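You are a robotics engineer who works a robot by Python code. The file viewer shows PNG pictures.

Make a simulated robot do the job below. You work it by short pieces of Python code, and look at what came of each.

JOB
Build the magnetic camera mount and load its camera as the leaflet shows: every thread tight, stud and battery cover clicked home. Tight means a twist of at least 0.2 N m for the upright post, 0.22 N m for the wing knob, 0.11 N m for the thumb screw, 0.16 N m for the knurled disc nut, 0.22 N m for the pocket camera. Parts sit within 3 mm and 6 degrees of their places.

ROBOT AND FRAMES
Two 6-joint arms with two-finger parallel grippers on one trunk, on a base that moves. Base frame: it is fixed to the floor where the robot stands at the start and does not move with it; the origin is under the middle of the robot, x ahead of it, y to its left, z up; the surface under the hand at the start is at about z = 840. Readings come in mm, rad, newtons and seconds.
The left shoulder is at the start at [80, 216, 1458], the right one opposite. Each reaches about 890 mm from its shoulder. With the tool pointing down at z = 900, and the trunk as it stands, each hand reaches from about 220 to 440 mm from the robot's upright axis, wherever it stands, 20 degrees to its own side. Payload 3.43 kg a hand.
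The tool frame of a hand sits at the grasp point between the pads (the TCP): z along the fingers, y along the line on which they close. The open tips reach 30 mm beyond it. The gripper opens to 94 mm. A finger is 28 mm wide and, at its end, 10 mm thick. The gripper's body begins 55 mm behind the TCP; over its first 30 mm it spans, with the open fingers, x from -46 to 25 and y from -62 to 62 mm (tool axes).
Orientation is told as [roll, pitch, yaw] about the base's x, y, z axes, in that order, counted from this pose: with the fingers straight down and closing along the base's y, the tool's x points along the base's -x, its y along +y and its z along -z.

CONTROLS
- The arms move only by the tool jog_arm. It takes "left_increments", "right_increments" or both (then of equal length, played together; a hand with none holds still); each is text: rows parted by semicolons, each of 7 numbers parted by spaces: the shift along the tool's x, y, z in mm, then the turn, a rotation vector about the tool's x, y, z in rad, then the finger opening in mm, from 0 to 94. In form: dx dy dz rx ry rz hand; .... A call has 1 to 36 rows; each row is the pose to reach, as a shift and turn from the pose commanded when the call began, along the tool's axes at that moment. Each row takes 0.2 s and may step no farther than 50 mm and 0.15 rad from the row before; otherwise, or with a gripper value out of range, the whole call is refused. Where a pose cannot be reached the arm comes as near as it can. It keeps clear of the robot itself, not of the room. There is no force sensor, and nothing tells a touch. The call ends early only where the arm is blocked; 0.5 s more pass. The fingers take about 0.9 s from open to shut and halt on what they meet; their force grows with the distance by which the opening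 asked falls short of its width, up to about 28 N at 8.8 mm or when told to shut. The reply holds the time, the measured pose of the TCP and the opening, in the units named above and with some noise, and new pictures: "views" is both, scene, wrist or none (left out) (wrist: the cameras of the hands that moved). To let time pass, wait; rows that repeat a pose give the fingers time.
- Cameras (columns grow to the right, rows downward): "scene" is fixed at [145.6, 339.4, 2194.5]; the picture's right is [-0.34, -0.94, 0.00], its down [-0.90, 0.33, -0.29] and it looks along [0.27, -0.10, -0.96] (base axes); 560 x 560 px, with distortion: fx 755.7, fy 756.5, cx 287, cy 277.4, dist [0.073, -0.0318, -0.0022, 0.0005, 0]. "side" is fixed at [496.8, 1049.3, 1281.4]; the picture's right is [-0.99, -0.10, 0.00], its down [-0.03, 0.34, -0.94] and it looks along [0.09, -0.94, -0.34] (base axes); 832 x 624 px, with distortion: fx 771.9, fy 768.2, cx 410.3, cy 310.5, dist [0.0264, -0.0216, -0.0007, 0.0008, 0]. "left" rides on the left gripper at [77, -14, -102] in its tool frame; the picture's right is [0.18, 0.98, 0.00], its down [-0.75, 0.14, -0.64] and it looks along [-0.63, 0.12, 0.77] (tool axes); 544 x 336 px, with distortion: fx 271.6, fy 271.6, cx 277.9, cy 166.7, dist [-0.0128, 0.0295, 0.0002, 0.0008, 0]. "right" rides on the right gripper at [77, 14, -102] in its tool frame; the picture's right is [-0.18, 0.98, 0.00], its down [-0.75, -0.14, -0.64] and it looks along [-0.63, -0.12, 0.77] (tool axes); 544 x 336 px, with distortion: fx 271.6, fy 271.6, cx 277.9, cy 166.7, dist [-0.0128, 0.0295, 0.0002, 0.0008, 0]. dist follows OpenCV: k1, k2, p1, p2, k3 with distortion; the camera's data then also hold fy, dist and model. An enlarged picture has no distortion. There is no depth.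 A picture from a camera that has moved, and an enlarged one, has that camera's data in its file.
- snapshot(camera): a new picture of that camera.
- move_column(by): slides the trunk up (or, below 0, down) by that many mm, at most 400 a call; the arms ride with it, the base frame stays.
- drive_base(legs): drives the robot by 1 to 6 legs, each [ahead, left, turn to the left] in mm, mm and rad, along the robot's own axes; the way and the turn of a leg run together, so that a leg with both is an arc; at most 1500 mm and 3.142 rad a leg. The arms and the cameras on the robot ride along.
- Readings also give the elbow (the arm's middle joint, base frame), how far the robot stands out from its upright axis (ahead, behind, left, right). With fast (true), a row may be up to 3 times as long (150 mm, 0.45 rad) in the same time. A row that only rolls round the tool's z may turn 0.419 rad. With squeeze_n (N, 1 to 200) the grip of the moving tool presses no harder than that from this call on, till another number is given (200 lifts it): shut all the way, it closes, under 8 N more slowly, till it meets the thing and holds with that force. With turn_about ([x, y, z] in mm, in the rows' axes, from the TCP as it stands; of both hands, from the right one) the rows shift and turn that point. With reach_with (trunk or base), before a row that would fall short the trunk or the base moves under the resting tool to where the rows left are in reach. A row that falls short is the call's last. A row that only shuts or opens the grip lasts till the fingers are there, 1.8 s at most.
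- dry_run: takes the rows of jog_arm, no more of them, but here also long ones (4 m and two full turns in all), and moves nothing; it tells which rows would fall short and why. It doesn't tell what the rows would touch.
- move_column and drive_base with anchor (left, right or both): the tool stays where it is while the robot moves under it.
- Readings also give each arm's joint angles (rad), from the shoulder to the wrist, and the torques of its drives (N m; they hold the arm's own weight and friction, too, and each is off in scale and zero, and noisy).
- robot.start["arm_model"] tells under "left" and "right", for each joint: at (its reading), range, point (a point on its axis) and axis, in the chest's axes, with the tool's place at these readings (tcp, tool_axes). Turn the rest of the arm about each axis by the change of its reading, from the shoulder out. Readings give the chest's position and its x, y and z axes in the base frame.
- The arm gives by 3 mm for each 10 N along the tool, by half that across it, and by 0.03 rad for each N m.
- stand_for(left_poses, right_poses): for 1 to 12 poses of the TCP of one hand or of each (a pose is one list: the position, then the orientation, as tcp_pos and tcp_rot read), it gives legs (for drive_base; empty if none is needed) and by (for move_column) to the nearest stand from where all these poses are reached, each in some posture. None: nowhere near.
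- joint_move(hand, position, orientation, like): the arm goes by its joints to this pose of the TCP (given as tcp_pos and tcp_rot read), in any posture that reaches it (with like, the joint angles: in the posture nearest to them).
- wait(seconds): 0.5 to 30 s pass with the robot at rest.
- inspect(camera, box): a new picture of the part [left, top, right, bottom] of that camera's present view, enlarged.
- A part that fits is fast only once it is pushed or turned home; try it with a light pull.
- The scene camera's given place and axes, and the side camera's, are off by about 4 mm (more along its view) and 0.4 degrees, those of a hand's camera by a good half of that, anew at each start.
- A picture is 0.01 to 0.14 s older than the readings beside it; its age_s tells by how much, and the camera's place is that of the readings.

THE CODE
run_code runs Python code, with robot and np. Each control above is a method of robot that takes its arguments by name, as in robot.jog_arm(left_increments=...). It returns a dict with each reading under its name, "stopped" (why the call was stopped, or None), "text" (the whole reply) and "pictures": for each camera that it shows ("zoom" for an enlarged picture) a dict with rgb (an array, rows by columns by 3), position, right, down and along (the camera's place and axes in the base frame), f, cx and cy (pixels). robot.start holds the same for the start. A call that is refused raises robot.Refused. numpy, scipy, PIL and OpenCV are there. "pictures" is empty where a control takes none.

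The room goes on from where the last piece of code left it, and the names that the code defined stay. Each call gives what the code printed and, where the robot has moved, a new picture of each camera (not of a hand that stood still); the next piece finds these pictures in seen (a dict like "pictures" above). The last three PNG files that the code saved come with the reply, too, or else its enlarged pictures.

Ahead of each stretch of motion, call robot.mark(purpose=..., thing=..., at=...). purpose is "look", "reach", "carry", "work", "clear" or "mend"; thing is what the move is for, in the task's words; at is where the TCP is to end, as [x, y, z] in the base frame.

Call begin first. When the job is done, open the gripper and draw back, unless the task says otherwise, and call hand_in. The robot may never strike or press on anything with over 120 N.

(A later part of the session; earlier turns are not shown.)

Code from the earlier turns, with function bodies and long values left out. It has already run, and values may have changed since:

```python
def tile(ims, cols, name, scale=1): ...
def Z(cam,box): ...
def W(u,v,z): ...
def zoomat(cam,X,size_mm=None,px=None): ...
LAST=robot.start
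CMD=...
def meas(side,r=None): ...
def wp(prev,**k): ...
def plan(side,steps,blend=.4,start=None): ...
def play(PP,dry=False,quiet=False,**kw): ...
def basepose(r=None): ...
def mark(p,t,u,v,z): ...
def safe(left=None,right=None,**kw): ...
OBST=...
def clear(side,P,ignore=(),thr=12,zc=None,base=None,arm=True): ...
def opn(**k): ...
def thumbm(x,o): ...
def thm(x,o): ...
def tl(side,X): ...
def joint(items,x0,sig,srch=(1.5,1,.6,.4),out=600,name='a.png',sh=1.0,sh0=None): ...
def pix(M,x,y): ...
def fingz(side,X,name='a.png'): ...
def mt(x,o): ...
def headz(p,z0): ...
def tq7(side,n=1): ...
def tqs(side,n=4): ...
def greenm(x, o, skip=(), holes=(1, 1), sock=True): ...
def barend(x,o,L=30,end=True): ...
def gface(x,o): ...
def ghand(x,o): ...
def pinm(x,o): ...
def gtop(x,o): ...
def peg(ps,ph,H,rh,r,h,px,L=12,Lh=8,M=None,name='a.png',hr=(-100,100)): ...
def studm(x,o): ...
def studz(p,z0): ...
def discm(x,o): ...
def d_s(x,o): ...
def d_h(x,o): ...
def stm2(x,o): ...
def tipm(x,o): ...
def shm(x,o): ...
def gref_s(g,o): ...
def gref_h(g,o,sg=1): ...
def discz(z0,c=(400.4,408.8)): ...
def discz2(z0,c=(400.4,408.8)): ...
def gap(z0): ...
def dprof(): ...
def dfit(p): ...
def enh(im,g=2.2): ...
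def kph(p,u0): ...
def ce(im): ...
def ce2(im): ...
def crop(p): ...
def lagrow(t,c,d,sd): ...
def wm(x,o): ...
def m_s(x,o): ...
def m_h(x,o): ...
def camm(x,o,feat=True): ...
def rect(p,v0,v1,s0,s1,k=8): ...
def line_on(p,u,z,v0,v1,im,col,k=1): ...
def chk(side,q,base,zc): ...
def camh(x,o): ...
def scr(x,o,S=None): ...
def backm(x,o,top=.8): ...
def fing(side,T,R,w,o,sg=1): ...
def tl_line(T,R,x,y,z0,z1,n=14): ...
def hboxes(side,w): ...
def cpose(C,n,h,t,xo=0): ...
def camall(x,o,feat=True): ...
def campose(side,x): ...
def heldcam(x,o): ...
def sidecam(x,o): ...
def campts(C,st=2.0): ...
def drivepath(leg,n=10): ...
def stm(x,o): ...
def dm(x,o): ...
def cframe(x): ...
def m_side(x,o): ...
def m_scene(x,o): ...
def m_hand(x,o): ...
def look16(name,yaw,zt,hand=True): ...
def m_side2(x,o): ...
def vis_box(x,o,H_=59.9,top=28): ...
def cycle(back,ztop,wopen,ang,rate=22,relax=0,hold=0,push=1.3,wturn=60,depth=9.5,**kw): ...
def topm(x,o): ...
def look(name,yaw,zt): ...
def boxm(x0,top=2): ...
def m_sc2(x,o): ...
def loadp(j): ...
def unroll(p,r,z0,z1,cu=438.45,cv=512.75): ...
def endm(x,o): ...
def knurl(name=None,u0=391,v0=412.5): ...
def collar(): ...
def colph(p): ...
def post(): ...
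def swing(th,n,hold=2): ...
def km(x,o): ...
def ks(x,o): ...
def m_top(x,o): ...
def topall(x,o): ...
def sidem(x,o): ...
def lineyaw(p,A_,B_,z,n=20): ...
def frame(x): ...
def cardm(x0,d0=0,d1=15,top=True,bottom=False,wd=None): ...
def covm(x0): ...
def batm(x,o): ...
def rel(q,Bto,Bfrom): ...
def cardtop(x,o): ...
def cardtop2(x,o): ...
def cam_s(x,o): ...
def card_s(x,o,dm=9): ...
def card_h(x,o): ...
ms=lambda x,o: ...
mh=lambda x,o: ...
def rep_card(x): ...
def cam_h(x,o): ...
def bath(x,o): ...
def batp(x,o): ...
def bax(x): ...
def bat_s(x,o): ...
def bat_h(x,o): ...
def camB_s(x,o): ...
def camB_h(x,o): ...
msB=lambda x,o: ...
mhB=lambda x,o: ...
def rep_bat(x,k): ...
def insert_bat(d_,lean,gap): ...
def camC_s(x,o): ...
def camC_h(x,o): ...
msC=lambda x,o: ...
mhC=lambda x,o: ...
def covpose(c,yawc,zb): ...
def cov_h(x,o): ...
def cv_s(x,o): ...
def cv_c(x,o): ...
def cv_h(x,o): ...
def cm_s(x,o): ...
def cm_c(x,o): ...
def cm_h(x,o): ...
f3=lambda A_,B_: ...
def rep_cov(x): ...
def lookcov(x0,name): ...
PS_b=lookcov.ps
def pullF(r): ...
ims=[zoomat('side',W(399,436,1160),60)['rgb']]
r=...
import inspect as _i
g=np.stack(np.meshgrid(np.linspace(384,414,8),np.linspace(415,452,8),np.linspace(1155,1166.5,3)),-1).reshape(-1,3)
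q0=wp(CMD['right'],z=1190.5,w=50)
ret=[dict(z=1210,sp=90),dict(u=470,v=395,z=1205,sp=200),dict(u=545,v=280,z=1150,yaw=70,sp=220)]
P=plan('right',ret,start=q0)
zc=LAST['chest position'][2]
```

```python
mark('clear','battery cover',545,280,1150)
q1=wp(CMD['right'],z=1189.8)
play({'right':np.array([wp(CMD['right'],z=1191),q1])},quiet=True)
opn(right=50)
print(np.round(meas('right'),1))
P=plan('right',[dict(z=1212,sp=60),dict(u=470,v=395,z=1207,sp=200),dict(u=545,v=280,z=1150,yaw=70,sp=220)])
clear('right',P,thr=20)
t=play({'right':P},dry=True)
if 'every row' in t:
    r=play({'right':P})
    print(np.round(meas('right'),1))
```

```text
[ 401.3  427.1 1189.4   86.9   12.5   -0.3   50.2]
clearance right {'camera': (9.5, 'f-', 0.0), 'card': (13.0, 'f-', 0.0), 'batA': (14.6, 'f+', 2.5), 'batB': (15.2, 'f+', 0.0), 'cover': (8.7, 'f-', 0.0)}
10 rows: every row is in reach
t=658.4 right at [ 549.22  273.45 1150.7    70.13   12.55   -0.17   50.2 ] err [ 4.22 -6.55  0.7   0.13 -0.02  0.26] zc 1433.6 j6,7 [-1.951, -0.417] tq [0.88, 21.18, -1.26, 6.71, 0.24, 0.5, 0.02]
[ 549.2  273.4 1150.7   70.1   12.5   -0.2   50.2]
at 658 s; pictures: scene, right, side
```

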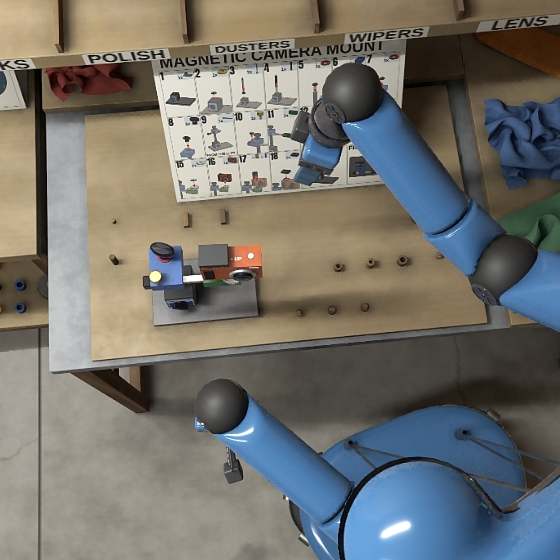

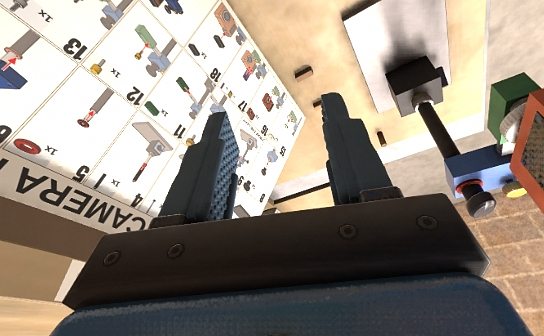

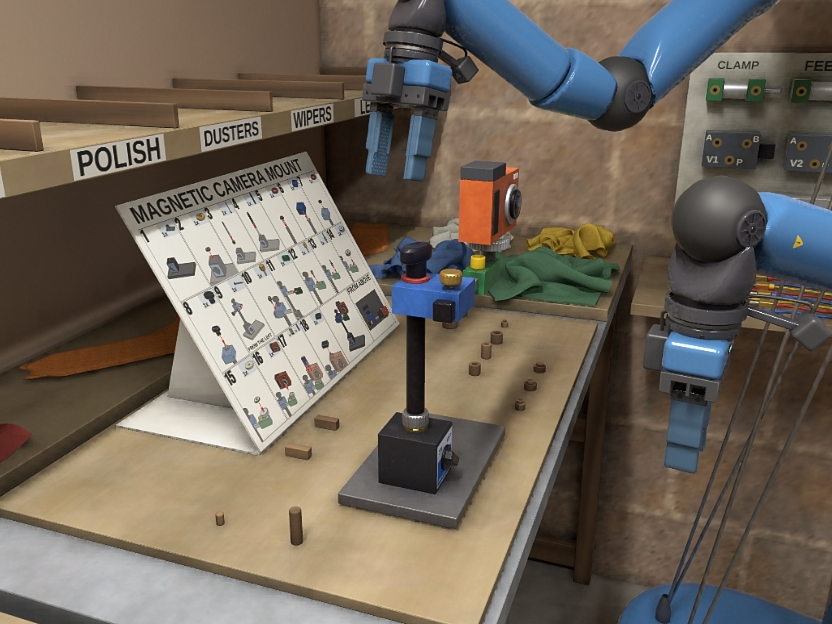

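```python
def rgbof(z): return z['rgb'] if isinstance(z,dict) else z
a=rgbof(zoomat('side',W(399,425,1140)))
b=rgbof(zoomat('side',W(420,490,1075),150))
c=rgbof(zoomat('side',W(430,510,900),150))
d=rgbof(zoomat('scene',W(410,460,1100),220))
print([x.shape for x in (a,b,c,d)])
tile([a,b,c,d],2,'final_a.png')
e=rgbof(Z('scene',[295,130,405,200]))
f=rgbof(Z('side',[310,265,410,365]))
tile([e,f],2,'final_b.png')
try: print(post())
except Exception as ex: print(ex)
```

```text
[(627, 832, 3), (627, 832, 3), (627, 832, 3), (560, 560, 3)]
-1.1
at 658 s; pictures: final_a.png, final_b.png
```

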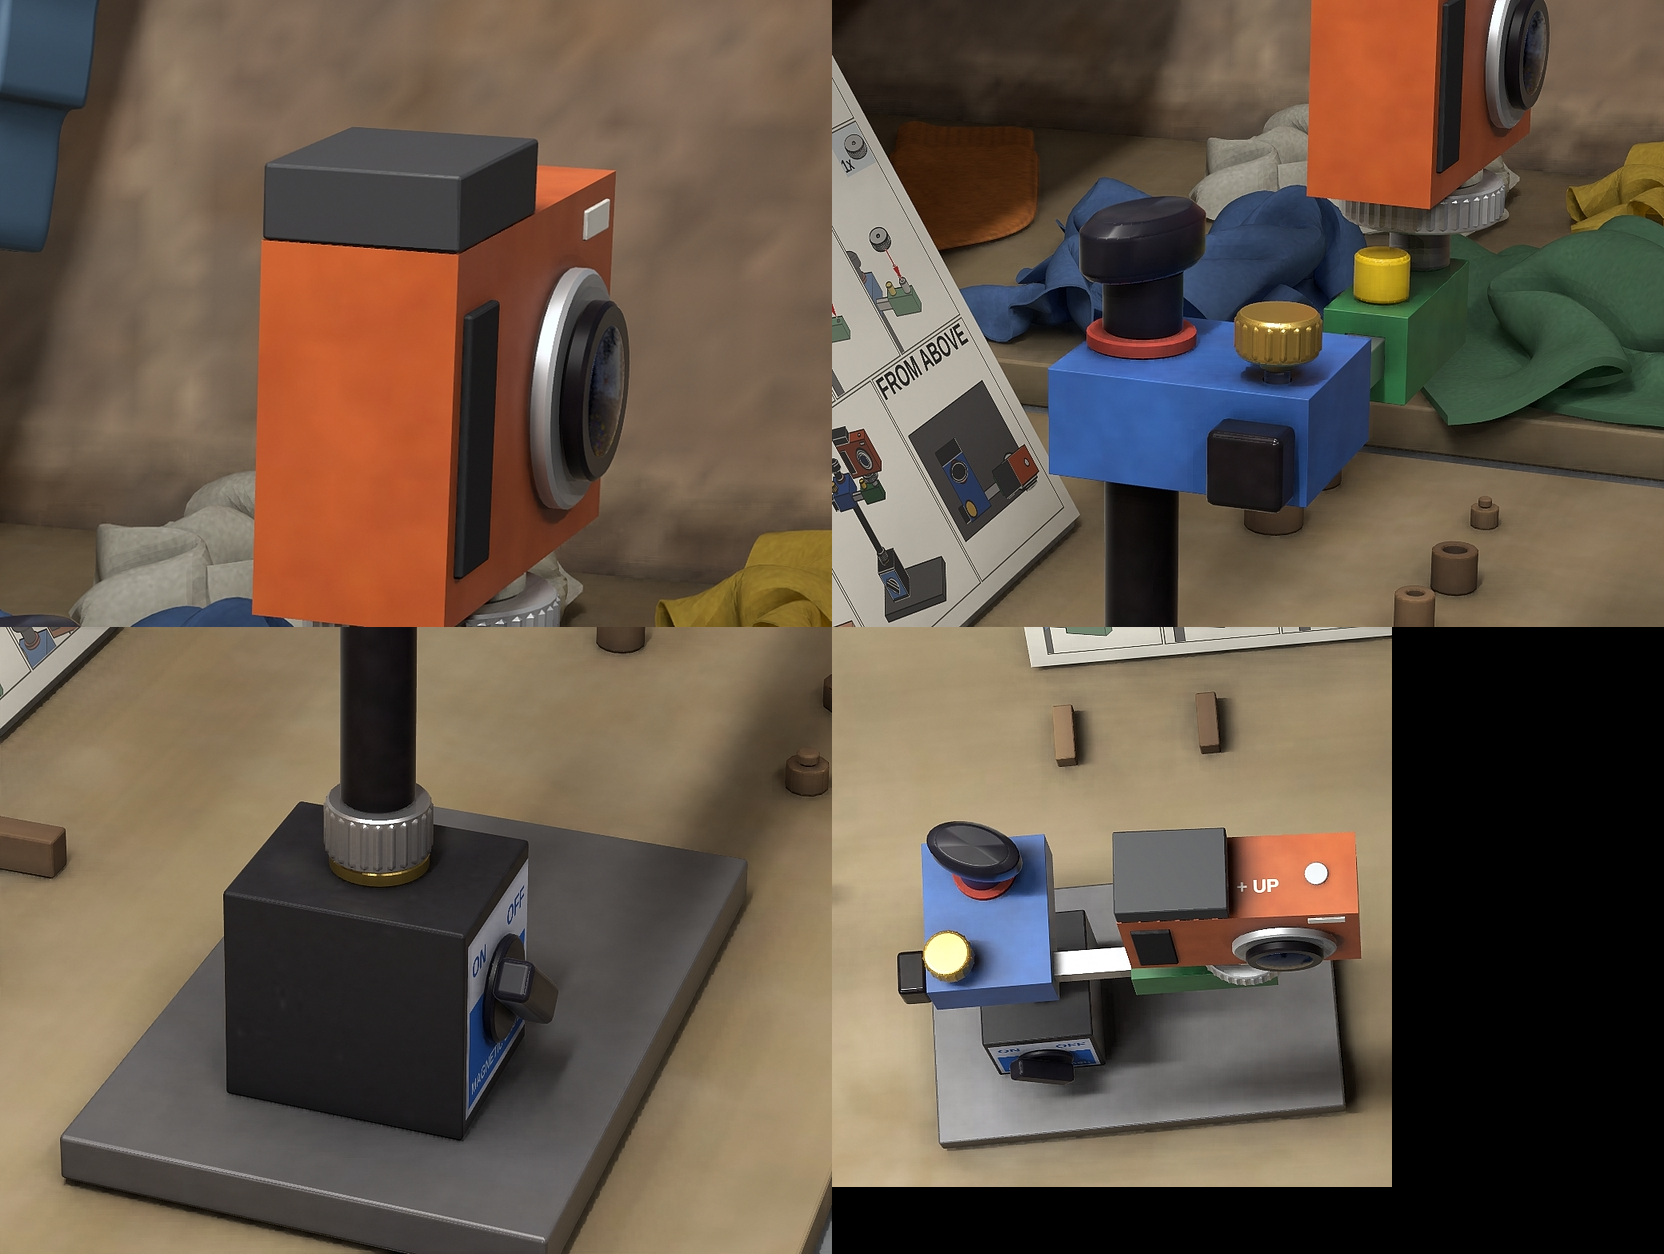

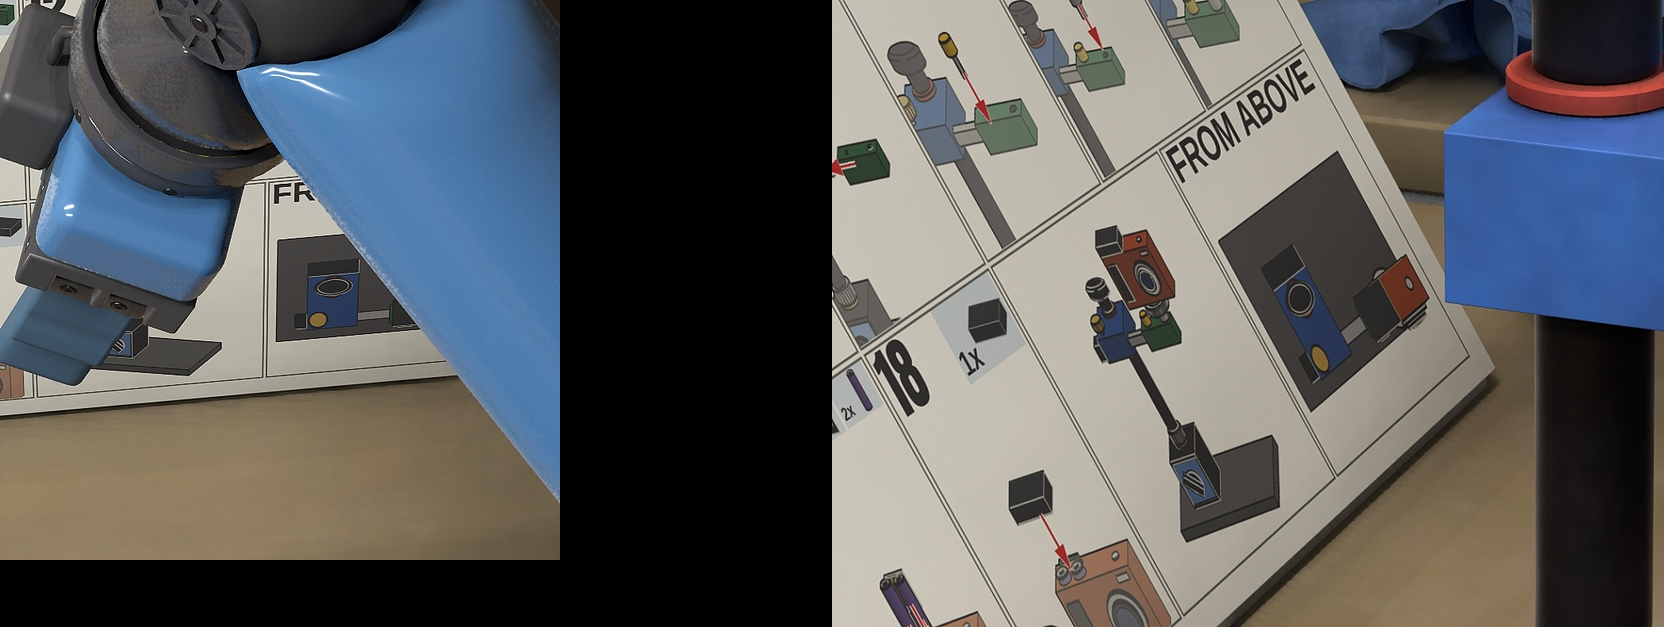

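Request:
hand_in()

```text
Handed in.
```

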